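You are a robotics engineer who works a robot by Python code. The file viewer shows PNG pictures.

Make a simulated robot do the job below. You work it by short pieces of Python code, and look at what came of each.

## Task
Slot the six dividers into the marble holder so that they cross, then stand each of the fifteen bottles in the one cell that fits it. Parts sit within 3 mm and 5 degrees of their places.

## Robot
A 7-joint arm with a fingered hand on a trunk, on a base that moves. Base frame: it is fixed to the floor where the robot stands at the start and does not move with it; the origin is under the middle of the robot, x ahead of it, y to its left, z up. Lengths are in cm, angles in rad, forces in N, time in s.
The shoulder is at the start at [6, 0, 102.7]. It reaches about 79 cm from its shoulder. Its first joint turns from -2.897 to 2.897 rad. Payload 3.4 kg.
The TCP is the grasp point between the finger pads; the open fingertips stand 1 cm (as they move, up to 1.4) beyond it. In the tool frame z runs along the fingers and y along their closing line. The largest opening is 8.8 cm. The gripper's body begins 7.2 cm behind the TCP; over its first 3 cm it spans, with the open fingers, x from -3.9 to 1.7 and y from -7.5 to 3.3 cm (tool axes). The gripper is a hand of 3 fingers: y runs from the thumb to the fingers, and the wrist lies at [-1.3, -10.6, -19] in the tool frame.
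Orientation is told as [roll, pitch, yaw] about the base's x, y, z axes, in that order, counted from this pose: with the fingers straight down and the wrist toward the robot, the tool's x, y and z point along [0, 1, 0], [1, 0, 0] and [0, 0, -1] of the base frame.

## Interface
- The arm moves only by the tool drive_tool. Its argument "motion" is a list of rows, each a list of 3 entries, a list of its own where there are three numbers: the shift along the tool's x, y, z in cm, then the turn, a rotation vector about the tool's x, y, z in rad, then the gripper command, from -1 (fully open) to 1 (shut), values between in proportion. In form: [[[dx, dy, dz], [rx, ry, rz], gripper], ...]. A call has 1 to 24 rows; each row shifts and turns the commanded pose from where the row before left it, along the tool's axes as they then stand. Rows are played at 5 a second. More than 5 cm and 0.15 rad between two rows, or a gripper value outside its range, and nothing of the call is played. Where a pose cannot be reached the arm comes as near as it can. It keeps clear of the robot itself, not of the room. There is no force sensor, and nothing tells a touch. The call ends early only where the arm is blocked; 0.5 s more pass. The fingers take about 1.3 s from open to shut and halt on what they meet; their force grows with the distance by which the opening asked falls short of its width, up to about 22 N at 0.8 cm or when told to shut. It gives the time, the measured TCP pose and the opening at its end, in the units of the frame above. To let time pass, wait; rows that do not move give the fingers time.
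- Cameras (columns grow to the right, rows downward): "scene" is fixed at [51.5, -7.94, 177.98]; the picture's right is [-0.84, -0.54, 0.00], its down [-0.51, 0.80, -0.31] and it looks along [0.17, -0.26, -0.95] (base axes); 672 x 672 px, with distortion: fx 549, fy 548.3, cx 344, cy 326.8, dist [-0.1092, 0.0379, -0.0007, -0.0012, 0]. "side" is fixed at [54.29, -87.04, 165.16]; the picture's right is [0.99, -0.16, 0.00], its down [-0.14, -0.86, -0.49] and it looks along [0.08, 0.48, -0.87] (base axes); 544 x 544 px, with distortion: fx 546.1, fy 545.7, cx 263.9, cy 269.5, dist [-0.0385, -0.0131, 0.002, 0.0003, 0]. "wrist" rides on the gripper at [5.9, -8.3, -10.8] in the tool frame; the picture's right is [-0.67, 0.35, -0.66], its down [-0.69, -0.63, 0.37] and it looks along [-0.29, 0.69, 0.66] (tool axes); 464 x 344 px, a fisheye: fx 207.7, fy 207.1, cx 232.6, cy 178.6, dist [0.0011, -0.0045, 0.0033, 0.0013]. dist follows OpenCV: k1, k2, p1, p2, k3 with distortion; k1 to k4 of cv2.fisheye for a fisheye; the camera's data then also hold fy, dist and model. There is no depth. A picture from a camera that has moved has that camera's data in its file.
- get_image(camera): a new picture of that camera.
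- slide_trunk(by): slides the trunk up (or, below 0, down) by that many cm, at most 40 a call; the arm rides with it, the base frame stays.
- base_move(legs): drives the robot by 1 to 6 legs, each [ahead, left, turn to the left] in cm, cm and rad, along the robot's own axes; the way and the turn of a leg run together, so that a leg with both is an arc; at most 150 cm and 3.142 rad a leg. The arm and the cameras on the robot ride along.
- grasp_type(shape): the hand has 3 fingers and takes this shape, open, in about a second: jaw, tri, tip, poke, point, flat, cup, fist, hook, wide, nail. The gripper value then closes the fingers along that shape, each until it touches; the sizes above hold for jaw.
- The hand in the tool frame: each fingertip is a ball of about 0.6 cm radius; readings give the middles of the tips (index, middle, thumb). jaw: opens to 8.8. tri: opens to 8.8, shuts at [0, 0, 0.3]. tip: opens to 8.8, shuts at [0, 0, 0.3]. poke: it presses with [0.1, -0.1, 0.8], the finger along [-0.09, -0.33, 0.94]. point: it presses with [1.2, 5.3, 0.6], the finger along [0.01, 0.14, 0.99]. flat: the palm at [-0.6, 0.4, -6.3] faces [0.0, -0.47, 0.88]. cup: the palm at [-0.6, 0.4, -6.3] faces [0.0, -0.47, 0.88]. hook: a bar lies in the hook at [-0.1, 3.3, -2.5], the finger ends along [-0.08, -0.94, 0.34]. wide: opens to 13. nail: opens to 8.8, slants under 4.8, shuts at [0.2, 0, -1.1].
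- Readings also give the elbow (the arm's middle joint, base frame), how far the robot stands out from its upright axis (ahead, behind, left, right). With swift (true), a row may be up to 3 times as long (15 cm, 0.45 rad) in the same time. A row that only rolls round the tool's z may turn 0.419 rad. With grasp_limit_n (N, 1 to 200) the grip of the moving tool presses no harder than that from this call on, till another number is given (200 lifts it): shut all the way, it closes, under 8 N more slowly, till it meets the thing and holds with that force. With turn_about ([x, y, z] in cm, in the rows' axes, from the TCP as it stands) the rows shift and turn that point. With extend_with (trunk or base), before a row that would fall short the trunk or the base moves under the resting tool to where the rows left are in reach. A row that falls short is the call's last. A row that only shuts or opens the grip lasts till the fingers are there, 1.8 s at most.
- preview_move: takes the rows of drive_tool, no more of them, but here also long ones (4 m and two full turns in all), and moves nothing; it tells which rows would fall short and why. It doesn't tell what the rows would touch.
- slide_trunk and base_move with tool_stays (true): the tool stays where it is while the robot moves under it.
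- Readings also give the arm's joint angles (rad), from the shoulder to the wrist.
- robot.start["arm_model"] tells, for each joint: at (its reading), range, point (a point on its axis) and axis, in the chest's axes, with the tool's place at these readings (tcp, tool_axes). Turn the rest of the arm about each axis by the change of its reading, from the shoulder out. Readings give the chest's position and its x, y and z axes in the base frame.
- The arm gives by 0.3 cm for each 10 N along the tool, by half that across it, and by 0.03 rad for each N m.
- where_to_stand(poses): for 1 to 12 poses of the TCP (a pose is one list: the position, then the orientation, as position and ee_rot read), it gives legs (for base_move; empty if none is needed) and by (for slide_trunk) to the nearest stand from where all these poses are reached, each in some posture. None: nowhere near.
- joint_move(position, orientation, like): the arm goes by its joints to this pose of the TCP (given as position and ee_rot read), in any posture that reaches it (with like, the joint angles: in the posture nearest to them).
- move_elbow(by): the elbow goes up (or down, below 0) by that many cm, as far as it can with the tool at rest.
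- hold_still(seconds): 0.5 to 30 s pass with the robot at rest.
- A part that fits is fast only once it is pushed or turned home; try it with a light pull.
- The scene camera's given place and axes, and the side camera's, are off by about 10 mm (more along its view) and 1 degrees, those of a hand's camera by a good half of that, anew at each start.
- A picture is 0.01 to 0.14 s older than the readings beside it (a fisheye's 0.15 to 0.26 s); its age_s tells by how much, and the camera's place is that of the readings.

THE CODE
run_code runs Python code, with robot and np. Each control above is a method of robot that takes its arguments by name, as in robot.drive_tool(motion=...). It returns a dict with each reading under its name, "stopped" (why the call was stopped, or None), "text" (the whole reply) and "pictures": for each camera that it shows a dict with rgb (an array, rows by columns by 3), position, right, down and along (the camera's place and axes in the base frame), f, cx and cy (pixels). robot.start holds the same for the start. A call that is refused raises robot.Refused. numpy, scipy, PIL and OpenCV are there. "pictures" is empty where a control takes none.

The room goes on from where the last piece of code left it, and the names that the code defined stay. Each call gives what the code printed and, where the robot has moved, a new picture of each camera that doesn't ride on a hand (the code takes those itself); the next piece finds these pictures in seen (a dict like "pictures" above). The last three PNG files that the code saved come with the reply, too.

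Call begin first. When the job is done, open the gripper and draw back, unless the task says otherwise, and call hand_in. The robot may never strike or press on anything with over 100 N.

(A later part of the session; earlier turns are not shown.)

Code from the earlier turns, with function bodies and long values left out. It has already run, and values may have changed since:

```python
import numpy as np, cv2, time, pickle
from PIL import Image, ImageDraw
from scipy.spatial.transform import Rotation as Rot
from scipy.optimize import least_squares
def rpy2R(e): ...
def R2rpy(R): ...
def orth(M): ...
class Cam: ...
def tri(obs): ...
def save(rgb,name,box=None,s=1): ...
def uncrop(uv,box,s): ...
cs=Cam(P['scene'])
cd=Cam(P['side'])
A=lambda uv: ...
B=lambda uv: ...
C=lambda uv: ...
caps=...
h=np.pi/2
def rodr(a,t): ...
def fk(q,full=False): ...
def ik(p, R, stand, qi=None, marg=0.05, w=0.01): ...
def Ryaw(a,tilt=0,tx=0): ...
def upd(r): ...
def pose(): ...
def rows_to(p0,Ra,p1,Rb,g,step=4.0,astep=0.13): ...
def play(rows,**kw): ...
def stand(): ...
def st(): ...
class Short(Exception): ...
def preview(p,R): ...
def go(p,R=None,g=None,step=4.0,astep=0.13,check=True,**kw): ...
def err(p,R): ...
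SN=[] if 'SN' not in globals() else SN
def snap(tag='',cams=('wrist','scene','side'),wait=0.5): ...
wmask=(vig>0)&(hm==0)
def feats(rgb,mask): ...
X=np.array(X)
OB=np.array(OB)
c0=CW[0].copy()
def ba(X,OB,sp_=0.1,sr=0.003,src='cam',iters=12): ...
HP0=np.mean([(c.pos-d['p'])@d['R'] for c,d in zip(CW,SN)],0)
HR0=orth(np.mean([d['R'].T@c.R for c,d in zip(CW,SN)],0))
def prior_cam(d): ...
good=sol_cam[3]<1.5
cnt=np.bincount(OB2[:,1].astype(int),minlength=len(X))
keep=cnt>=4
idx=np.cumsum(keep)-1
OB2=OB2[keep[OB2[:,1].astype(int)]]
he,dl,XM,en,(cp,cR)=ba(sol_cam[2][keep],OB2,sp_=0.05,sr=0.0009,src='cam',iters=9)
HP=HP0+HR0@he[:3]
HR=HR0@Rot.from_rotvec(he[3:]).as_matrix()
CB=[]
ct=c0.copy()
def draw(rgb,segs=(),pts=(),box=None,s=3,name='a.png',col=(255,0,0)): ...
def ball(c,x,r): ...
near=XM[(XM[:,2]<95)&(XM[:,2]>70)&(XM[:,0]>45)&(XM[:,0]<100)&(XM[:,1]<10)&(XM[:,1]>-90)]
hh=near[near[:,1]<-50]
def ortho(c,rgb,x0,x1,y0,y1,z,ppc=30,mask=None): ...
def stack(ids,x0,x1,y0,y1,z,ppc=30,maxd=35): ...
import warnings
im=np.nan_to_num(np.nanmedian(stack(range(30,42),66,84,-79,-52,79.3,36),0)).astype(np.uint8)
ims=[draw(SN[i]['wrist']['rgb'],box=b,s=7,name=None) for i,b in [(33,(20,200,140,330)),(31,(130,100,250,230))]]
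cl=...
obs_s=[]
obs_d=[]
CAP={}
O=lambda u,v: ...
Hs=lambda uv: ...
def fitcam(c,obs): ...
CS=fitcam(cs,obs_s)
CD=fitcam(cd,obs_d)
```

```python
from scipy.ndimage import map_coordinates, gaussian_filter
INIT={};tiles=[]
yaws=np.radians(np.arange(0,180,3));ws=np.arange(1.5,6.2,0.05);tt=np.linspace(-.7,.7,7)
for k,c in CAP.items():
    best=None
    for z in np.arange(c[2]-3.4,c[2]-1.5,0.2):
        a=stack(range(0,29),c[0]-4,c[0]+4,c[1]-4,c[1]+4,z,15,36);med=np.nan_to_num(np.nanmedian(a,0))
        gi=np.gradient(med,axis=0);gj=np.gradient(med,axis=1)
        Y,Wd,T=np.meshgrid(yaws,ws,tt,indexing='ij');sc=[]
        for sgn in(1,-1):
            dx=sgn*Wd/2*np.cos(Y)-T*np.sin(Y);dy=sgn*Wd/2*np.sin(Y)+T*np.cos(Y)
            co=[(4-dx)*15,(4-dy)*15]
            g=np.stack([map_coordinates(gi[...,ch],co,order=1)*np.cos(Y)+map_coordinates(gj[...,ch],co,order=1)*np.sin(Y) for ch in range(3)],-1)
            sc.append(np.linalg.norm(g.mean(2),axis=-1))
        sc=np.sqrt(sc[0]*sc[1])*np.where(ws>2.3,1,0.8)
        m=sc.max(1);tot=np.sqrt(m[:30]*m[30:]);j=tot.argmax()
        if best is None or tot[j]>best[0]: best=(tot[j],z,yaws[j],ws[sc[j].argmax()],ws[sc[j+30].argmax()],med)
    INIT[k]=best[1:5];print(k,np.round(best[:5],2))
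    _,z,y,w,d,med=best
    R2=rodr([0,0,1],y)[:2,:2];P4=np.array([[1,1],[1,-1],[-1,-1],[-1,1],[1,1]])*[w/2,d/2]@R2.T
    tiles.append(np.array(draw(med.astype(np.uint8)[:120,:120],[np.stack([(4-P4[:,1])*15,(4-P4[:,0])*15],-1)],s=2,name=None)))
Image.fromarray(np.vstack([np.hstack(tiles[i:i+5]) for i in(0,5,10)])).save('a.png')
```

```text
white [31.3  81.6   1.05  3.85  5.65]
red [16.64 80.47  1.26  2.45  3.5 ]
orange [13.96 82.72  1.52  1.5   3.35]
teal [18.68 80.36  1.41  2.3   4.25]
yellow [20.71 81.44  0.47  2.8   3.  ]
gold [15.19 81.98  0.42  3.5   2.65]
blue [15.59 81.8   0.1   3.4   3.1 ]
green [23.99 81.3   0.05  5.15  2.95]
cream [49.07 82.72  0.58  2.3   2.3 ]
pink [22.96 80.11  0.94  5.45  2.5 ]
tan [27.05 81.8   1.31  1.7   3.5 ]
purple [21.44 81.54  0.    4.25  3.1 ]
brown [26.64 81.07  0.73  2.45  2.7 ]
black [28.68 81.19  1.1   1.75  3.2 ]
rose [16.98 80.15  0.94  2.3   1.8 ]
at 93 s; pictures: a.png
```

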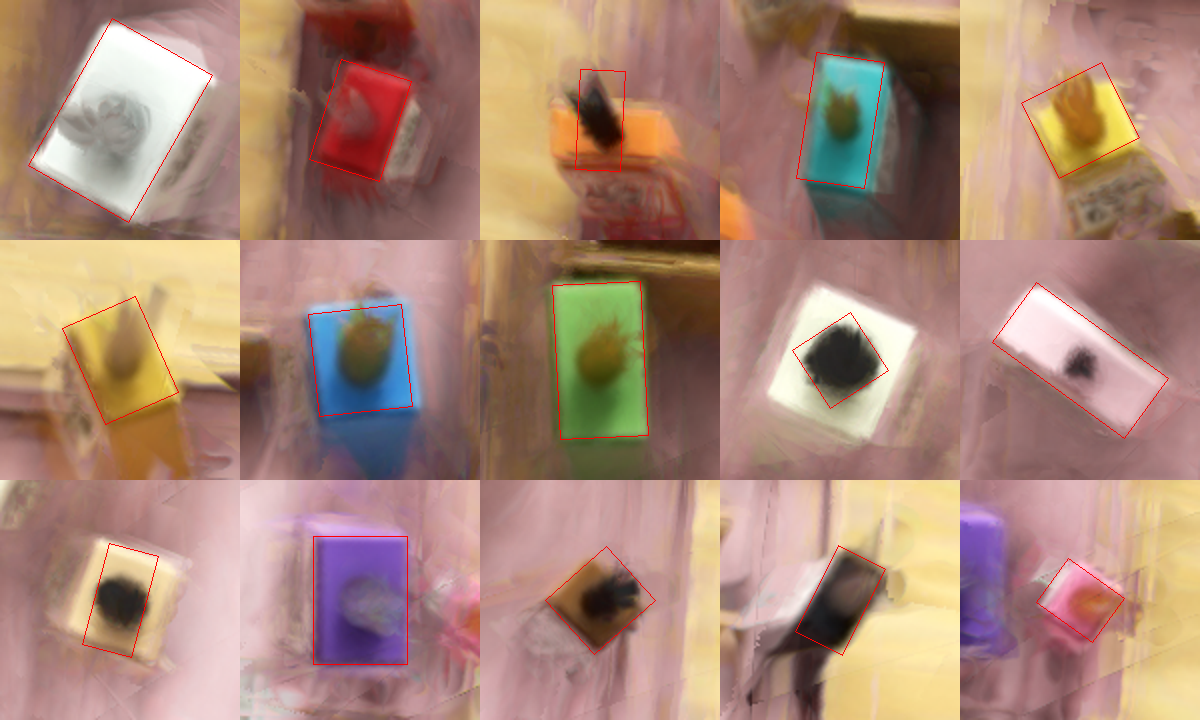

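```python
lib5=r'''
from scipy.ndimage import map_coordinates
def Rz(a): return rodr([0,0,1],a)
# A shape: dict(p=origin,R=rotation,boxes=[(lo,hi)],cyls=[(r,z0,z1)],segs=[(a,b,n)],)
def box_segs(lo,hi,n=(6,6,6),skip=()):
    out=[]
    for ax in range(3):
        o=[i for i in range(3) if i!=ax]
        for s0 in(0,1):
            for s1 in(0,1):
                a=np.zeros(3);a[o[0]]=(lo,hi)[s0][o[0]];a[o[1]]=(lo,hi)[s1][o[1]];b=a.copy();a[ax]=lo[ax];b[ax]=hi[ax]
                out.append((a,b,n[ax]))
    return out
def sample(sh,cpos):
    P=[];T=[]
    for a,b,n in sh['segs']:
        a=np.asarray(a,float);b=np.asarray(b,float)
        t=((np.arange(n)+1)/(n+1))[:,None];P.append(a+(b-a)*t);T.append(np.tile((b-a)/np.linalg.norm(b-a),(n,1)))
    cl=(cpos-sh['p'])@sh['R']
    for r,z0,z1 in sh.get('cyls',[]):
        a0=np.arctan2(cl[1],cl[0]);dd=np.hypot(cl[0],cl[1]);da=np.arccos(min(.999,r/max(dd,1e-6)))
        for s in(1,-1):
            z=np.linspace(z0+.4,z1-.3,5);P.append(np.stack([0*z+r*np.cos(a0+s*da),0*z+r*np.sin(a0+s*da),z],-1));T.append(np.tile([0,0,1.],(5,1)))
        t=a0+np.linspace(da+.2,2*np.pi-da-.2,7);P.append(np.stack([r*np.cos(t),r*np.sin(t),0*t+z1],-1));T.append(np.stack([-np.sin(t),np.cos(t),0*t],-1))
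    return np.vstack(P)@sh['R'].T+sh['p'],np.vstack(T)@sh['R'].T
def occluded(X,cpos,shapes,own=None,eps=0.03,grow=0.12):
    occ=np.zeros(len(X),bool)
    for sh in shapes:
        e=eps if sh is own else -grow
        o=(cpos-sh['p'])@sh['R'];d=(X-sh['p'])@sh['R']-o;d=np.where(np.abs(d)<1e-9,1e-9,d)
        tmax=1 if sh is own else 1-0.4/np.linalg.norm(d,axis=1)
        for lo,hi in sh['boxes']:
            t0=(np.array(lo)+e-o)/d;t1=(np.array(hi)-e-o)/d
            a=np.minimum(t0,t1).max(1);b=np.maximum(t0,t1).min(1);occ|=(a<b)&(a<tmax)&(b>0)
        for r,z0,z1 in sh.get('cyls',[]):
            A=d[:,0]**2+d[:,1]**2;B=o[0]*d[:,0]+o[1]*d[:,1];C=o[0]**2+o[1]**2-(r-e)**2;D=B*B-A*C;sq=np.sqrt(np.maximum(D,0))
            ta=(z0-o[2])/d[:,2];tb=(z1-e-o[2])/d[:,2]
            a=np.maximum((-B-sq)/A,np.minimum(ta,tb));b=np.minimum((-B+sq)/A,np.maximum(ta,tb));occ|=(D>0)&(a<b)&(a<tmax)&(b>0)
    return occ
def find_edges(img,cam,X,T,rng,mask=None,thr=7):
    uv=cam.proj(X);t=cam.proj(X+0.01*T)-uv;tl=np.linalg.norm(t,axis=1,keepdims=True)+1e-12;t/=tl;n=np.stack([-t[:,1],t[:,0]],-1)
    H,W=img.shape[:2]
    ok=(uv[:,0]>4)&(uv[:,0]<W-5)&(uv[:,1]>4)&(uv[:,1]<H-5)&(((X-cam.pos)@cam.R[:,2])>0)
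    ok&=tl[:,0]/0.01>0.25*cam.f/np.linalg.norm(X-cam.pos,axis=1)
    if mask is not None: ok&=mask[np.clip(uv[:,1].round().astype(int),0,H-1),np.clip(uv[:,0].round().astype(int),0,W-1)]
    s=np.arange(-rng-1,rng+1.01,.25)
    G=uv[:,None,None,:]+s[None,:,None,None]*n[:,None,None,:]+np.array([-1,0,1.])[None,None,:,None]*t[:,None,None,:]
    G=G.reshape(len(X),-1,2).astype(np.float32)
    pr=cv2.remap(img,G[...,0],G[...,1],cv2.INTER_CUBIC).reshape(len(X),len(s),3,3).mean(2)
    gv=(pr[:,6:]-pr[:,:-6])/1.5;g=np.linalg.norm(gv,axis=-1);ss=s[3:-3]
    pk=np.zeros_like(g,bool);pk[:,1:-1]=(g[:,1:-1]>=g[:,2:])&(g[:,1:-1]>g[:,:-2])
    sc=np.where(pk,np.sqrt(g)*np.exp(-.5*(ss/(.8*rng))**2),0);j=np.clip(sc.argmax(1),1,len(ss)-2);i=np.arange(len(X))
    a,b,c=g[i,j-1],g[i,j],g[i,j+1];off=ss[j]+.25*np.clip(.5*(a-c)/(a-2*b+c-1e-9),-1,1)
    ok&=(sc.max(1)>0)&(b>thr)
    pol=gv[i,j]@np.array([.3,.55,.15])/(b/1.7+1e-9)
    return ok,uv+off[:,None]*n,n,np.clip(b/30,0.15,1),np.clip(pol,-1,1)
def fimg(rgb): return rgb.astype(np.float32)
def overlay(cam,shapes,occ=(),dens=True):
    pts=[]
    for sh in shapes:
        s2=dict(sh);s2['segs']=[(a,b,max(3,int(np.linalg.norm(np.array(a)-b)*5))) for a,b,n in sh['segs']]
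        X,T=sample(s2,cam.pos);v=~occluded(X,cam.pos,[s2]+[o for o in list(shapes)+list(occ) if o is not sh],s2,grow=0)
        v&=((X-cam.pos)@cam.R[:,2])>0
        pts.append(cam.proj(X[v]))
    return np.vstack(pts)
def show(rgb,cam,shapes,occ=(),s=4,m=8,name='a.png',box=None,maxw=900,col=(0,255,0)):
    p=overlay(cam,shapes,occ)
    if box is None: box=(max(0,p[:,0].min()-m),max(0,p[:,1].min()-m),min(rgb.shape[1],p[:,0].max()+m),min(rgb.shape[0],p[:,1].max()+m))
    box=[int(round(b)) for b in box];s=min(s,maxw/max(box[2]-box[0],box[3]-box[1]))
    im=Image.fromarray(rgb).crop(box);im=im.resize((int(im.width*s),int(im.height*s)),Image.BICUBIC);D=ImageDraw.Draw(im)
    for x,y in (p-box[:2]+.5)*s-.5: D.rectangle([x-.5,y-.5,x+.5,y+.5],fill=col)
    if name: im.save(name)
    return im
def montage(ims,name='a.png',cols=None):
    cols=cols or len(ims);rows=[ims[i:i+cols] for i in range(0,len(ims),cols)]
    W=max(sum(i.width for i in r) for r in rows);H=sum(max(i.height for i in r) for r in rows)
    M=Image.new('RGB',(W,H));y=0
    for r in rows:
        x=0
        for i in r: M.paste(i,(x,y));x+=i.width
        y+=max(i.height for i in r)
    M.save(name)
def bottle_shape(q,p=None,R=None):
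    x,y,yaw,w,d,hb,r,hc,z0=q
    lo=np.array([-w/2,-d/2,0]);hi=np.array([w/2,d/2,hb])
    return dict(p=np.array([x,y,z0]) if p is None else p,R=Rz(yaw) if R is None else R,boxes=[(lo,hi)],cyls=[(r,hb,hc)],segs=box_segs(lo,hi,(5,5,7)))
def plate_shape(q,p=None,R=None,n=18):
    x,y,yaw,L,t,H,z0=q[:7]
    lo=np.array([-L/2,-t/2,0]);hi=np.array([L/2,t/2,H])
    return dict(p=np.array([x,y,z0]) if p is None else p,R=Rz(yaw) if R is None else R,boxes=[(lo,hi)],segs=box_segs(lo,hi,(n,1,6)))
def holder_shape(q):
    x,y,yaw,Wo,Lo,Wi,Li,zt,zf,z0=q
    bx=[((-Wo/2,-Lo/2,z0),(-Wi/2,Lo/2,zt)),((Wi/2,-Lo/2,z0),(Wo/2,Lo/2,zt)),((-Wo/2,-Lo/2,z0),(Wo/2,-Li/2,zt)),((-Wo/2,Li/2,z0),(Wo/2,Lo/2,zt)),((-Wo/2,-Lo/2,z0),(Wo/2,Lo/2,zf))]
    sg=box_segs((-Wo/2,-Lo/2,z0),(Wo/2,Lo/2,zt),(16,26,5))+[s for s in box_segs((-Wi/2,-Li/2,zf),(Wi/2,Li/2,zt),(16,26,5)) if s[0][2]==zt]
    return dict(p=np.array([x,y,0.]),R=Rz(yaw),boxes=bx,segs=sg)
'''
exec(lib5);open('lib5.py','w').write(lib5)
cw=[3.7,2.95,2.05];rw=[1.65,2.5,3.25,4.3,5.2]
# name: col,row,yaw of the col-dimension axis
asg=dict(white=(0,4,1.05),green=(1,4,.05+h),pink=(2,4,.94+h),cream=(0,3,1.1),purple=(1,3,h),teal=(2,3,1.41),blue=(0,2,.1),tan=(1,2,1.31),red=(2,2,1.26),gold=(0,1,.42),yellow=(1,1,.47+h),brown=(2,1,.73),orange=(0,0,1.52),black=(1,0,1.1+h),rose=(2,0,.94))
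capr=dict(white=1.1,green=.85,pink=.55,cream=1.05,purple=.85,teal=.6,blue=.9,tan=.8,red=.62,gold=.7,yellow=.7,brown=.6,orange=.55,black=.6,rose=.55)
ZT=75.45
OBJ={}
for k,(c,r,y) in asg.items(): OBJ[k]=[bottle_shape,np.array([*CAP[k][:2],y,cw[c],rw[r],CAP[k][2]-2.5-ZT,capr[k],CAP[k][2]-ZT,ZT])]
def mk(a,b):
    a=np.array(a);b=np.array(b);d=b-a;return [plate_shape,np.array([*(a+b)/2,np.arctan2(d[1],d[0]),np.linalg.norm(d),.4,4.1,ZT])]
OBJ['L1']=mk((70.8,-5.18),(50.05,-4.41));OBJ['L2']=mk((63.8,-19.15),(84.45,-20.43))
OBJ['S1']=mk((74.05,-11.8),(75.02,-.8));OBJ['S2']=mk((72.25,-33.5),(73.2,-22.5));OBJ['S3']=mk((76.0,-33.8),(76.99,-22.8));OBJ['S4']=mk((79.8,-34.2),(80.77,-23.2))
cc=np.mean([O(52,101),O(80,575),O(898,524),O(870,52)],0)
OBJ['H']=[holder_shape,np.array([cc[0],cc[1],0.061,13.1,22.8,10.3,19.9,79.2,76.2,75.0])]
shp=lambda k:OBJ[k][0](OBJ[k][1])
show(SN[25]['wrist']['rgb'],CB[25],[shp(k) for k in OBJ if k!='H'],maxw=1100)
```

```text
at 93 s; pictures: a.png
```

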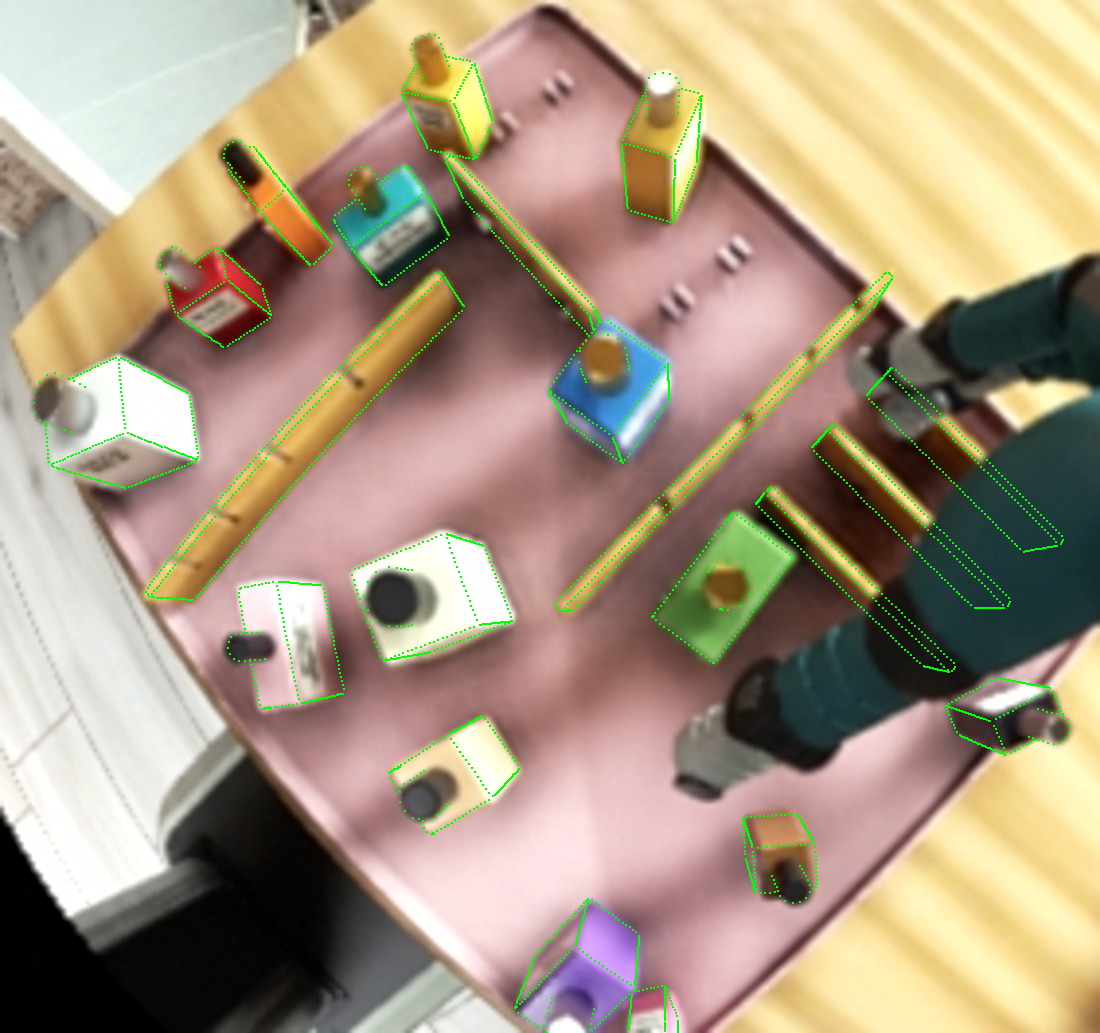

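```python
IMS=np.median([d['scene']['rgb'] for d in SN[29:44]],0);IMS[:260]=np.median([d['scene']['rgb'] for d in SN[:28]],0)[:260]
IMD=np.median([d['side']['rgb'] for d in SN[29:42]],0);IMD[290:]=np.median([d['side']['rgb'] for d in SN[:28]],0)[290:]
IMS=IMS.astype(np.float32);IMD=IMD.astype(np.float32)
V=[dict(img=fimg(SN[i]['wrist']['rgb']),c0=CB[i],d=np.zeros(6),mask=wmask,typ=0,sp=.04,sr=.0008) for i in range(len(CB))]
V+=[dict(img=IMS,c0=CS,d=np.zeros(6),mask=None,typ=1,sp=1,sr=.02),dict(img=IMD,c0=CD,d=np.zeros(6),mask=None,typ=2,sp=1,sr=.02)]
bias=np.zeros(3)
Q0={k:OBJ[k][1].copy() for k in OBJ}
def jointfit(rng,sig):
    global bias
    keys=list(OBJ);off={};n=0
    for k in keys: off[k]=n;n+=len(OBJ[k][1])
    vo=n;n+=6*len(V);bo=n;n+=3
    Hm=np.zeros((n,n));g=np.zeros(n);S0={k:shp(k) for k in keys};allr=[]
    SP={k:[OBJ[k][0](OBJ[k][1]+1e-4*e) for e in np.eye(len(OBJ[k][1]))] for k in keys}
    for vi,v in enumerate(V):
        c=v['c0'].moved(v['d']);cj=[v['c0'].moved(v['d']+1e-5*e) for e in np.eye(6)]
        for k in keys:
            if v['typ']==0 and np.linalg.norm(S0[k]['p'][:2]-c.pos[:2])>30: continue
            Xs,T=sample(S0[k],c.pos)
            ok,tg,nn,w,pol=find_edges(v['img'],c,Xs,T,rng,v['mask'])
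            if ok.sum()<5: continue
            ok&=~occluded(Xs,c.pos,[S0[o] for o in keys if o==k or np.linalg.norm(S0[o]['p'][:2]-S0[k]['p'][:2])<22],S0[k])
            if ok.sum()<5: continue
            nn=nn[ok];u=c.proj(Xs[ok]);r=((u-tg[ok])*nn).sum(1)+bias[v['typ']]*pol[ok]
            J=[((c.proj(sample(s,c.pos)[0][ok])-u)*nn).sum(1)/1e-4 for s in SP[k]]+[((x.proj(Xs[ok])-u)*nn).sum(1)/1e-5 for x in cj]+[pol[ok]]
            J=np.array(J).T;ww=w[ok]/(1+(r/sig)**2)**2/.5**2*(1 if v['typ']==0 else 2)
            ii=np.concatenate([off[k]+np.arange(len(SP[k])),vo+6*vi+np.arange(6),[bo+v['typ']]])
            Hm[np.ix_(ii,ii)]+=J.T@(J*ww[:,None]);g[ii]+=J.T@(ww*r);allr.append(r)
    pr=np.concatenate([np.full(len(Q0[k]),4.) for k in keys]+[[1/v['sp']**2]*3+[1/v['sr']**2]*3 for v in V]+[[10]*3])
    x0=np.concatenate([OBJ[k][1]-Q0[k] for k in keys]+[v['d'] for v in V]+[bias])
    dx=-np.linalg.solve(Hm+np.diag(pr),g+pr*x0)
    for k in keys: OBJ[k][1]=OBJ[k][1]+dx[off[k]:off[k]+len(Q0[k])]
    for vi,v in enumerate(V): v['d']=v['d']+dx[vo+6*vi:vo+6*vi+6]
    bias=bias+dx[bo:];allr=np.concatenate(allr);return len(allr),np.median(np.abs(allr))
t0=time.time()
for rng,sig in [(3,2),(3,1.5),(2,1),(2,.8),(1.5,.7),(1.5,.7)]: print(jointfit(rng,sig),bias,time.time()-t0)
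for k in OBJ: print(k,OBJ[k][1])
print(np.array([v['d'] for v in V[:-2]]).std(0),V[-2]['d'],V[-1]['d'])
```

```text
(27436, np.float64(0.5697995610196205)) [-0.096 -0.029 -0.044] 3.145164728164673
(27580, np.float64(0.3652392899445953)) [-0.095 -0.032 -0.022] 6.427539825439453
(27379, np.float64(0.2967442122043782)) [-0.064 -0.01   0.02 ] 10.368242979049683
(26967, np.float64(0.24949741130163272)) [-0.055  0.001  0.044] 14.16248631477356
(26482, np.float64(0.22746560052180403)) [-0.053  0.003  0.054] 17.75453782081604
(26510, np.float64(0.22052284780973036)) [-0.052  0.002  0.06 ] 21.28901982307434
white [53.813  3.073  1.057  3.906  5.361  6.67   1.017  9.239 75.502]
green [ 68.851 -23.655   1.604   2.961   5.235   5.871   0.772   8.286  75.327]
pink [ 53.691 -11.007   2.493   2.123   5.333   4.938   0.56    7.464  75.671]
cream [ 60.389 -14.997   1.147   3.902   4.404   6.301   0.989   8.888  75.69 ]
purple [ 51.222 -30.026   1.565   3.054   4.279   5.591   0.794   8.342  75.684]
teal [70.857 -0.603  1.423  2.198  4.219  5.016  0.549  7.492 75.422]
blue [ 72.073 -14.856   0.117   3.557   3.354   6.507   0.88    8.961  75.384]
tan [ 55.197 -20.375   1.233   2.943   3.438   5.73    0.762   8.294  75.584]
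red [62.018  4.011  1.226  2.266  3.409  4.894  0.614  7.645 75.657]
gold [82.219 -8.289  0.35   3.589  2.517  6.901  0.689  9.326 75.344]
yellow [77.281  2.372  1.956  2.96   2.393  5.762  0.682  8.135 75.432]
brown [ 61.277 -32.992   0.777   2.376   2.175   4.806   0.549   7.629  75.538]
orange [67.465  4.826  1.549  3.879  1.661  6.47   0.561  8.959 75.533]
black [ 72.167 -37.036   2.533   2.928   1.729   5.745   0.613   8.4    75.566]
rose [ 50.536 -34.469   0.952   1.927   1.825   4.426   0.592   7.096  75.835]
L1 [60.253 -4.903  3.104 20.797  0.4    4.39  75.45 ]
L2 [ 74.111 -19.865  -0.053  20.735   0.417   4.403  75.446]
S1 [74.37  -6.114  1.486 11.135  0.     4.096 75.66 ]
S2 [ 72.736 -28.045   1.488  11.073   0.467   4.161  75.644]
S3 [ 76.533 -28.352   1.488  11.086   0.477   4.192  75.601]
S4 [ 80.134 -28.631   1.485  11.145   0.      4.091  75.604]
H [ 75.367 -65.236   0.06   13.322  22.987  10.439  20.102  79.107  76.2    75.197]
[0.03  0.018 0.031 0.    0.    0.   ] [ 0.86   0.205 -0.077 -0.003  0.01   0.002] [ 0.439  0.173  0.741 -0.004  0.006 -0.   ]
at 93 s; pictures: none, as the robot has not moved
```

```python
for k in ['S1','S2','S3','S4']:
    OBJ[k][1][4]=.4;OBJ[k][1][3]=11.1;OBJ[k][1][5]=4.38;OBJ[k][1][6]=75.45
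OBJ['S1'][1][0]=74.55;OBJ['S4'][1][0]=80.33
OBJ['brown'][1][2:5]=[.777+h,2.1,2.45]
for k in OBJ: Q0[k]=OBJ[k][1].copy()
for rng,sig in [(2,.8),(1.5,.7),(1.5,.7),(1.5,.6)]: print(jointfit(rng,sig))
for k in ['brown','rose','L1','L2','S1','S2','S3','S4','H']: print(k,OBJ[k][1])
VC=[v['c0'].moved(v['d']) for v in V];CS=VC[-2];CD=VC[-1]
def face(k,side,ppc=40,ids=None):
    sh=shp(k);q=OBJ[k][1];L,t,H_=q[3:6]
    xs=np.arange(-L/2-.5,L/2+.5,1/ppc);zs=np.arange(H_+.5,-.5,-1/ppc)
    Z,Xx=np.meshgrid(zs,xs,indexing='ij');G=np.stack([Xx,0*Z+side*t/2,Z],-1)@sh['R'].T+sh['p'];out=[]
    oth=[shp(o) for o in OBJ if o!=k and np.linalg.norm(OBJ[o][1][:2]-q[:2])<20]
    for i in ids or range(29):
        c=VC[i];v=(c.pos-sh['p'])@sh['R']
        if v[1]*side/np.linalg.norm(v)<.3 or np.linalg.norm(v)>42: continue
        uv=c.proj(G).astype(np.float32);im=cv2.remap(V[i]['img'],uv[...,0],uv[...,1],cv2.INTER_CUBIC)
        m=cv2.remap(wmask.astype(np.uint8),uv[...,0],uv[...,1],cv2.INTER_NEAREST)>0
        m&=~occluded(G.reshape(-1,3),c.pos,oth).reshape(m.shape);im[~m]=np.nan;out.append(im)
    return np.nan_to_num(np.nanmedian(out,0)).clip(0,255) if out else np.zeros(G.shape)
br=lambda a,gm=0.6:Image.fromarray((255*(a/255)**gm).astype(np.uint8))
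montage([br(face('L1',1)),br(face('L2',1)),br(face('L1',-1)),br(face('L2',-1))],'a.png',2)
montage([br(face(k,1)) for k in ['S1','S2','S3','S4']],'b.png',2)
```

```text
(27205, np.float64(0.2562045557268488))
(26791, np.float64(0.22749206383579473))
(26851, np.float64(0.22430158829534916))
(26836, np.float64(0.22338295354651092))
brown [ 61.261 -33.005   2.335   2.156   2.501   4.767   0.554   7.593  75.576]
rose [ 50.533 -34.476   0.954   1.933   1.811   4.347   0.593   7.023  75.902]
L1 [60.25  -4.905  3.104 20.798  0.402  4.391 75.442]
L2 [ 74.113 -19.869  -0.053  20.737   0.418   4.413  75.441]
S1 [74.576 -6.141  1.487 11.107  0.444  4.387 75.405]
S2 [ 72.734 -28.046   1.488  11.076   0.465   4.17   75.642]
S3 [ 76.531 -28.354   1.488  11.09    0.475   4.051  75.749]
S4 [ 80.327 -28.665   1.487  11.105   0.466   4.176  75.592]
H [ 75.37  -65.235   0.06   13.324  22.992  10.442  20.106  79.102  76.2    75.184]
at 93 s; pictures: a.png, b.png
```

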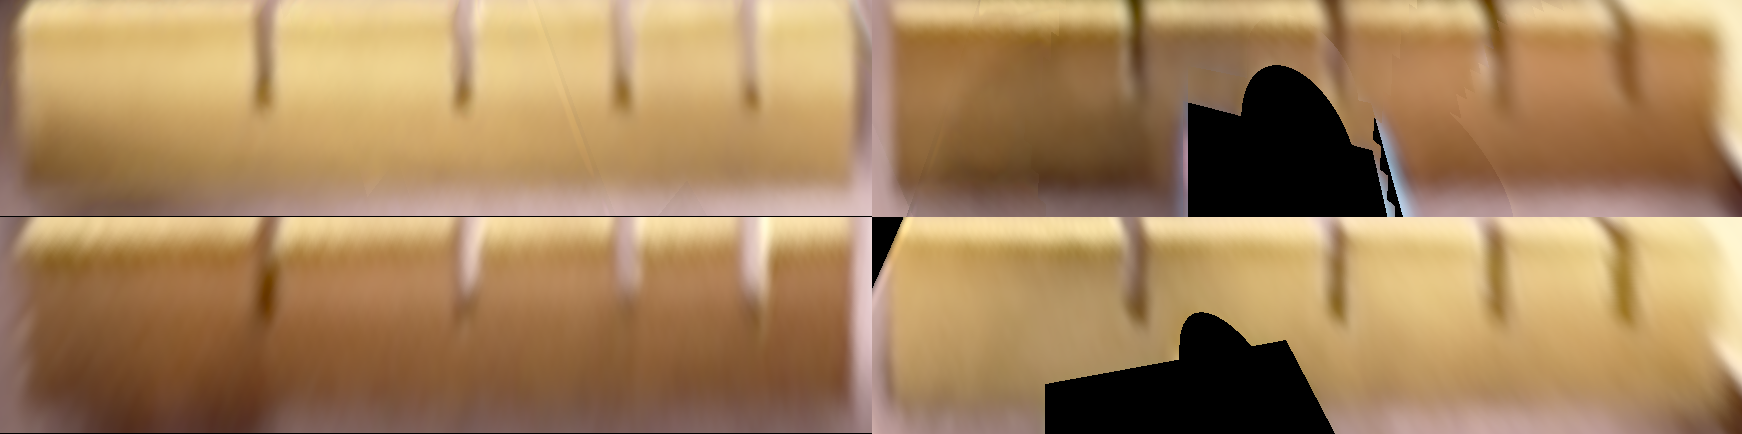

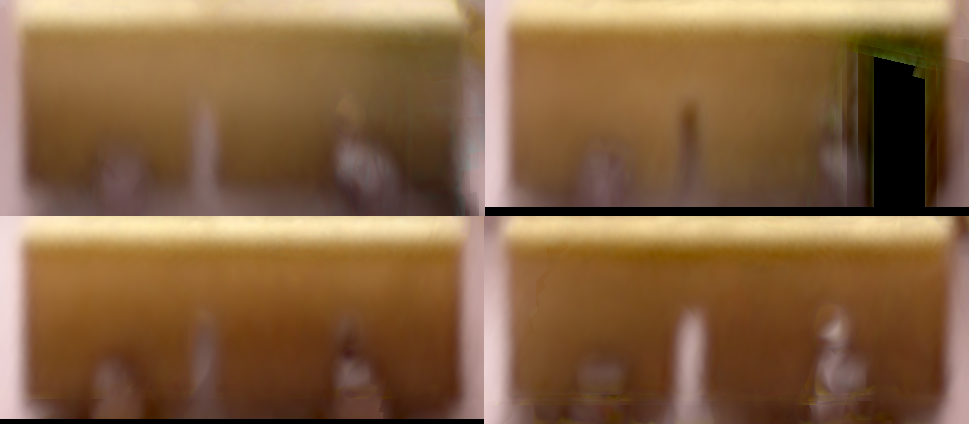

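```python
Hq=OBJ['H'][1];Hp=np.array([Hq[0],Hq[1],0]);HRot=Rz(Hq[2])
def Hw(x): return np.asarray(x,float)@HRot.T+Hp
def gro(ctr,ax,ids):
    out=[]
    for i in ids:
        c=VC[i];s=np.arange(-.9,.901,.02);G=np.tile(np.array(ctr,float),(len(s),5,1));G[:,:,ax]+=s[:,None];G[:,:,1-ax]+=np.linspace(-.1,.1,5)
        G=Hw(G);uv=c.proj(G).astype(np.float32)
        if V[i]['typ']==0:
            if np.linalg.norm(G[45,2]-c.pos)>32: continue
            if not cv2.remap(wmask.astype(np.uint8),uv[...,0],uv[...,1],cv2.INTER_NEAREST).all(): continue
        p=cv2.remap(V[i]['img'],uv[...,0],uv[...,1],cv2.INTER_CUBIC).mean((1,2))
        b=np.linspace(p[:10].mean(),p[-10:].mean(),len(s));dp=b-p
        if dp.max()<40: continue
        m=dp>dp.max()/2;out.append((((dp-dp.max()/2)*s)[m].sum()/(dp-dp.max()/2)[m].sum(),m.sum()*.02))
    out=np.array(out);return len(out),np.median(out[:,0])+ctr[ax],out[:,0].std(),np.percentile(out[:,1],[25,50,75]) if len(out) else None
ids=list(range(29,46))
for sx in(1,-1):
    for y in[7.9,4.7,.7,-4.3]:
        try: print('long wall',sx,y,gro((sx*5.42,y,79.12),1,ids))
        except Exception as e: print(sx,y,'none')
for sy in(1,-1):
    for x in[-2.67,.93]: print('end wall',sy,x,gro((x,sy*10.25,79.12),0,ids))
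def hortho(c,img,z,x0=-7,x1=7,y0=-12,y1=12,ppc=40):
    xs=np.arange(x1,x0,-1/ppc);ys=np.arange(y1,y0,-1/ppc)
    G=Hw(np.stack([*np.meshgrid(xs,ys,indexing='ij'),np.full((len(xs),len(ys)),z)],-1));uv=c.proj(G).astype(np.float32)
    return cv2.remap(img,uv[...,0],uv[...,1],cv2.INTER_CUBIC).clip(0,255).astype(np.uint8)
montage([Image.fromarray(hortho(VC[i],V[i]['img'],79.12,ppc=30)) for i in(36,44)],'a.png')
```

```text
long wall 1 7.9 (10, np.float64(7.905825761677351), np.float64(0.017845352543861777), array([0.44, 0.46, 0.46]))
long wall 1 4.7 (10, np.float64(4.7276997524354165), np.float64(0.01783042279441329), array([0.44 , 0.45 , 0.475]))
long wall 1 0.7 (11, np.float64(0.7296227828916482), np.float64(0.02095229210243464), array([0.42, 0.44, 0.46]))
long wall 1 -4.3 (9, np.float64(-4.281126982934545), np.float64(0.02052345907390588), array([0.42, 0.42, 0.44]))
long wall -1 7.9 (11, np.float64(7.898727013715307), np.float64(0.02980761378062298), array([0.46, 0.48, 0.48]))
long wall -1 4.7 (10, np.float64(4.728835587631605), np.float64(0.10763365249900592), array([0.305, 0.38 , 0.63 ]))
long wall -1 0.7 (6, np.float64(0.6744308046771323), np.float64(0.03048706652179216), array([0.365, 0.38 , 0.41 ]))
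long wall -1 -4.3 (8, np.float64(-4.282000884219361), np.float64(0.021686363966888385), array([0.42, 0.43, 0.48]))
end wall 1 -2.67 (13, np.float64(-2.6478994340527087), np.float64(0.038123233427356074), array([0.42, 0.44, 0.46]))
end wall 1 0.93 (13, np.float64(0.9254350923345861), np.float64(0.021579696787722518), array([0.44, 0.46, 0.46]))
end wall -1 -2.67 (9, np.float64(-2.663869980216559), np.float64(0.0228156318369641), array([0.44, 0.44, 0.46]))
end wall -1 0.93 (7, np.float64(0.9408013845095645), np.float64(0.022009893096297955), array([0.4 , 0.42, 0.45]))
at 93 s; pictures: a.png
```

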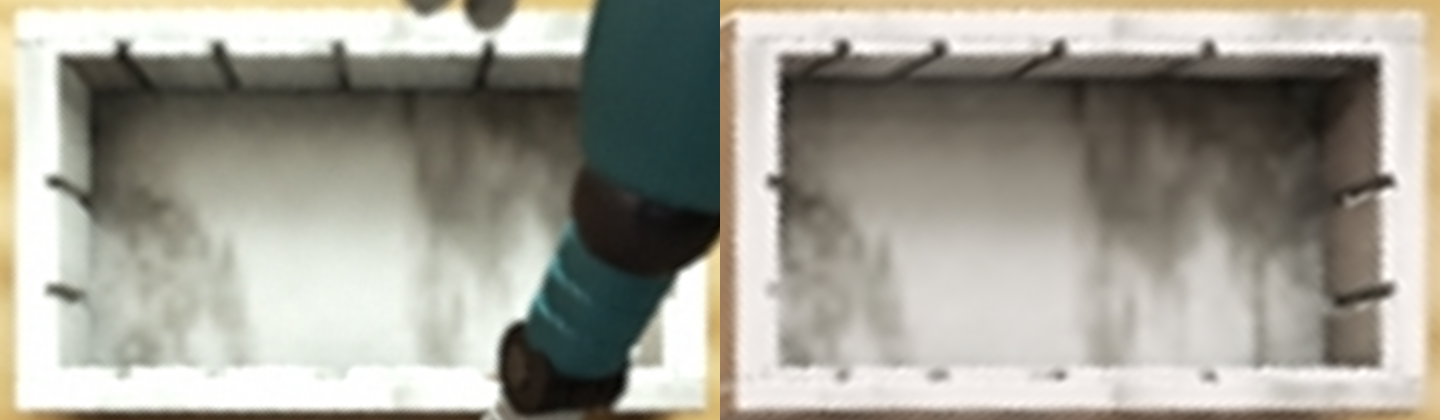

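```python
GY=[7.90,4.72,0.72,-4.28];GX=[-2.655,0.933]
def gw(w): return float(np.clip(1-2*w/8.8,-1,1))
def grip(w=None,g=None,**kw):
    g=gw(w) if g is None else g
    return play([[[0,0,0],[0,0,0],float(g)]],**kw)
go((63,-62,94),Ryaw(-.3,0.2,0.4))
go((60,-66,86),Ryaw(-.3,0.3,0.6))
HM={}
for w in [6,4,3,2.2,1.6,1.0,0.4]:
    grip(w);d=snap('open');HM[w]=d;print(w,d['r']['grip_width'],d['r']['fingertips'])
ims=[]
for w in [4,2.2,0.4]:
    ims.append(draw(HM[w]['wrist']['rgb'],[ball(ct,np.array(t),0.6) for t in HM[w]['r']['fingertips']],box=(190,120,360,290),s=3,name=None))
montage(ims,'a.png')
save(HM[0.4]['side']['rgb'],'b.png',(150,300,400,544),3)
```

```text
6 5.97 [[0.48, 3.61, 0.43], [-0.91, 3.56, 0.35], [0.0, -3.61, 0.26]]
4 3.91 [[0.52, 2.54, 0.29], [-0.84, 2.59, 0.32], [-0.01, -2.74, 0.41]]
3 3.06 [[0.52, 2.1, 0.2], [-0.94, 2.09, 0.29], [0.05, -2.1, 0.12]]
2.2 2.05 [[0.5, 1.54, 0.29], [-0.91, 1.66, 0.41], [0.08, -1.81, 0.29]]
1.6 1.69 [[0.56, 1.35, 0.41], [-0.84, 1.36, 0.25], [-0.02, -1.4, 0.22]]
1.0 0.9 [[0.48, 1.08, 0.35], [-0.97, 1.11, 0.28], [0.04, -1.07, 0.3]]
0.4 0.55 [[0.49, 0.8, 0.27], [-0.92, 0.84, 0.36], [0.08, -0.91, 0.17]]
at 107 s; pictures: scene, side, a.png, b.png
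```

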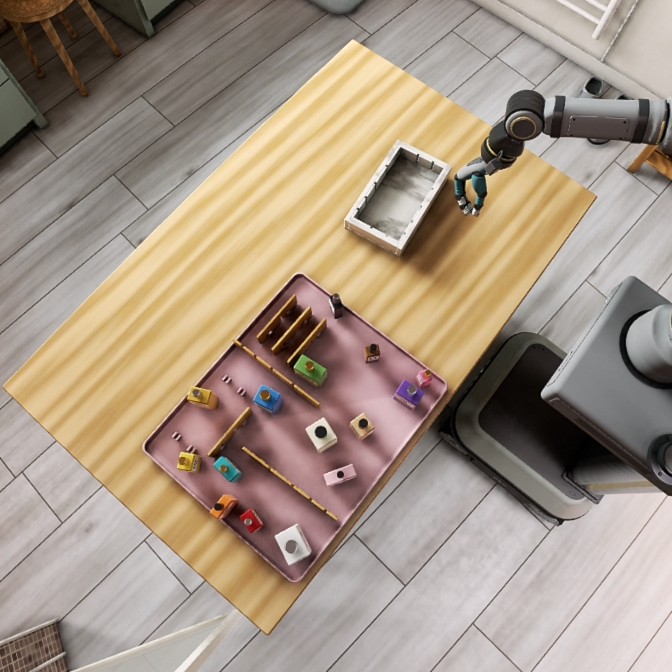

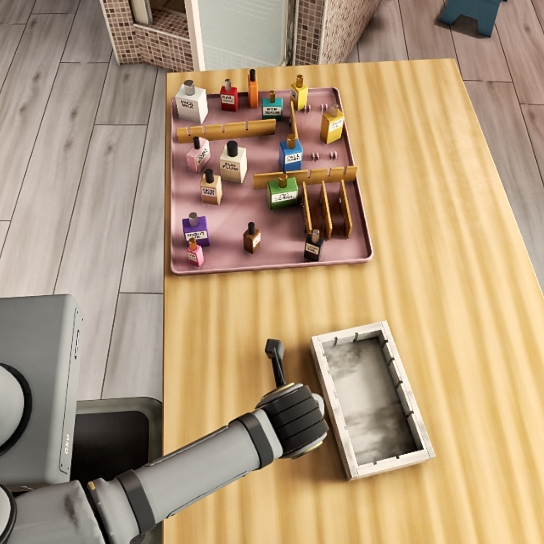

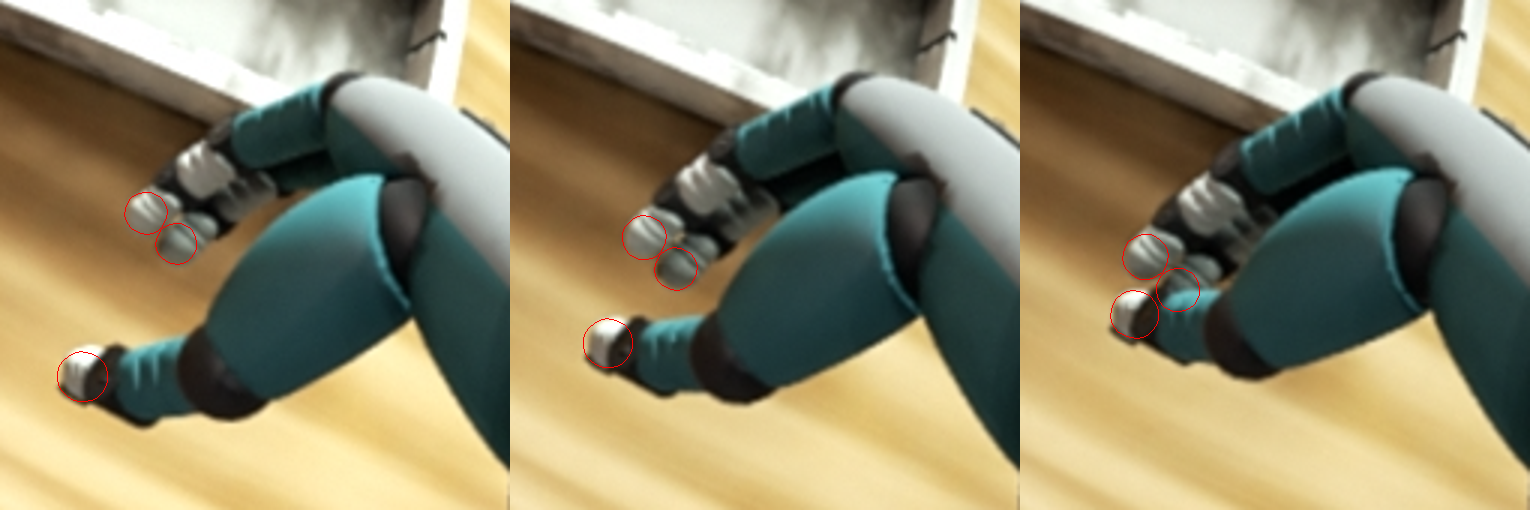

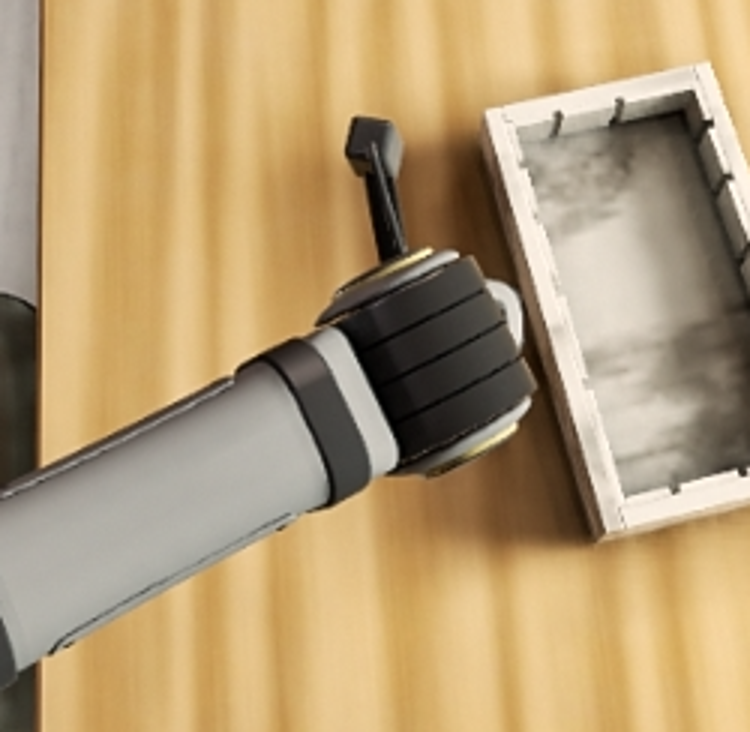

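```python
def toolplane(d,cam,img,x=0,ppc=30):
    ys=np.arange(-9,7,1/ppc);zs=np.arange(-13,2,1/ppc);Z,Y=np.meshgrid(zs,ys,indexing='ij')
    G=np.stack([0*Y+x,Y,Z],-1)
    if cam is not ct: G=G@d['R'].T+d['p']
    uv=cam.proj(G).astype(np.float32);im=cv2.remap(img,uv[...,0],uv[...,1],cv2.INTER_CUBIC)
    im=(255*(im/255.)**.7).astype(np.uint8)
    for k in range(0,16,1):
        im[::3,min(k*ppc,im.shape[1]-1)]=(255,0,0) if k==9 else (0,0,0)
        if k<15: im[k*ppc,::3]=(255,0,0) if k==13 else (0,0,0)
    return Image.fromarray(im)
print((CS.pos-HM[4]['p'])@HM[4]['R'])
for d in SN:
    v=(CD.pos-d['p'])@d['R'];v/=np.linalg.norm(v);v2=(CS.pos-d['p'])@d['R'];v2/=np.linalg.norm(v2)
    if max(abs(v[0]),abs(v2[0]))>.62: print(d['i'],v,v2)
montage([toolplane(HM[w],CS,HM[w]['scene']['rgb']) for w in(0.4,2.2,4)]+[toolplane(HM[w],ct,HM[w]['wrist']['rgb']) for w in(0.4,2.2,4)],'a.png',3)
```

```text
[ 78.368 -61.579 -45.978]
0 [-0.687  0.097 -0.72 ] [ 0.341 -0.049 -0.939]
2 [-0.676 -0.005 -0.737] [ 0.199 -0.04  -0.979]
3 [-0.739 -0.024 -0.673] [ 0.055 -0.066 -0.996]
4 [-0.728 -0.28  -0.626] [-0.031 -0.115 -0.993]
5 [-0.744 -0.123 -0.656] [ 0.004 -0.189 -0.982]
6 [-0.74  -0.201 -0.642] [ 0.002 -0.284 -0.959]
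7 [-0.679 -0.226 -0.698] [ 0.135 -0.283 -0.949]
8 [-0.69  -0.129 -0.712] [ 0.143 -0.181 -0.973]
9 [-0.62  -0.061 -0.782] [ 0.268 -0.184 -0.946]
10 [-0.642 -0.051 -0.765] [ 0.184 -0.34  -0.922]
18 [-0.772  0.103 -0.627] [-0.065 -0.094 -0.993]
24 [-0.679 -0.525 -0.513] [ 0.175 -0.551 -0.816]
27 [-0.918 -0.123 -0.378] [-0.195 -0.176 -0.965]
28 [-0.655 -0.133 -0.744] [ 0.274 -0.178 -0.945]
29 [-0.218 -0.115 -0.969] [ 0.637 -0.1   -0.765]
36 [ 0.093 -0.601 -0.794] [ 0.804 -0.401 -0.439]
44 [ 0.029 -0.551 -0.834] [ 0.714 -0.561 -0.419]
45 [ 0.029 -0.551 -0.834] [ 0.714 -0.561 -0.419]
46 [ 0.029 -0.551 -0.834] [ 0.714 -0.561 -0.419]
47 [ 0.029 -0.551 -0.834] [ 0.714 -0.561 -0.419]
48 [ 0.029 -0.551 -0.834] [ 0.714 -0.561 -0.419]
49 [ 0.029 -0.551 -0.834] [ 0.714 -0.561 -0.419]
50 [ 0.029 -0.551 -0.834] [ 0.714 -0.561 -0.419]
at 107 s; pictures: a.png
```

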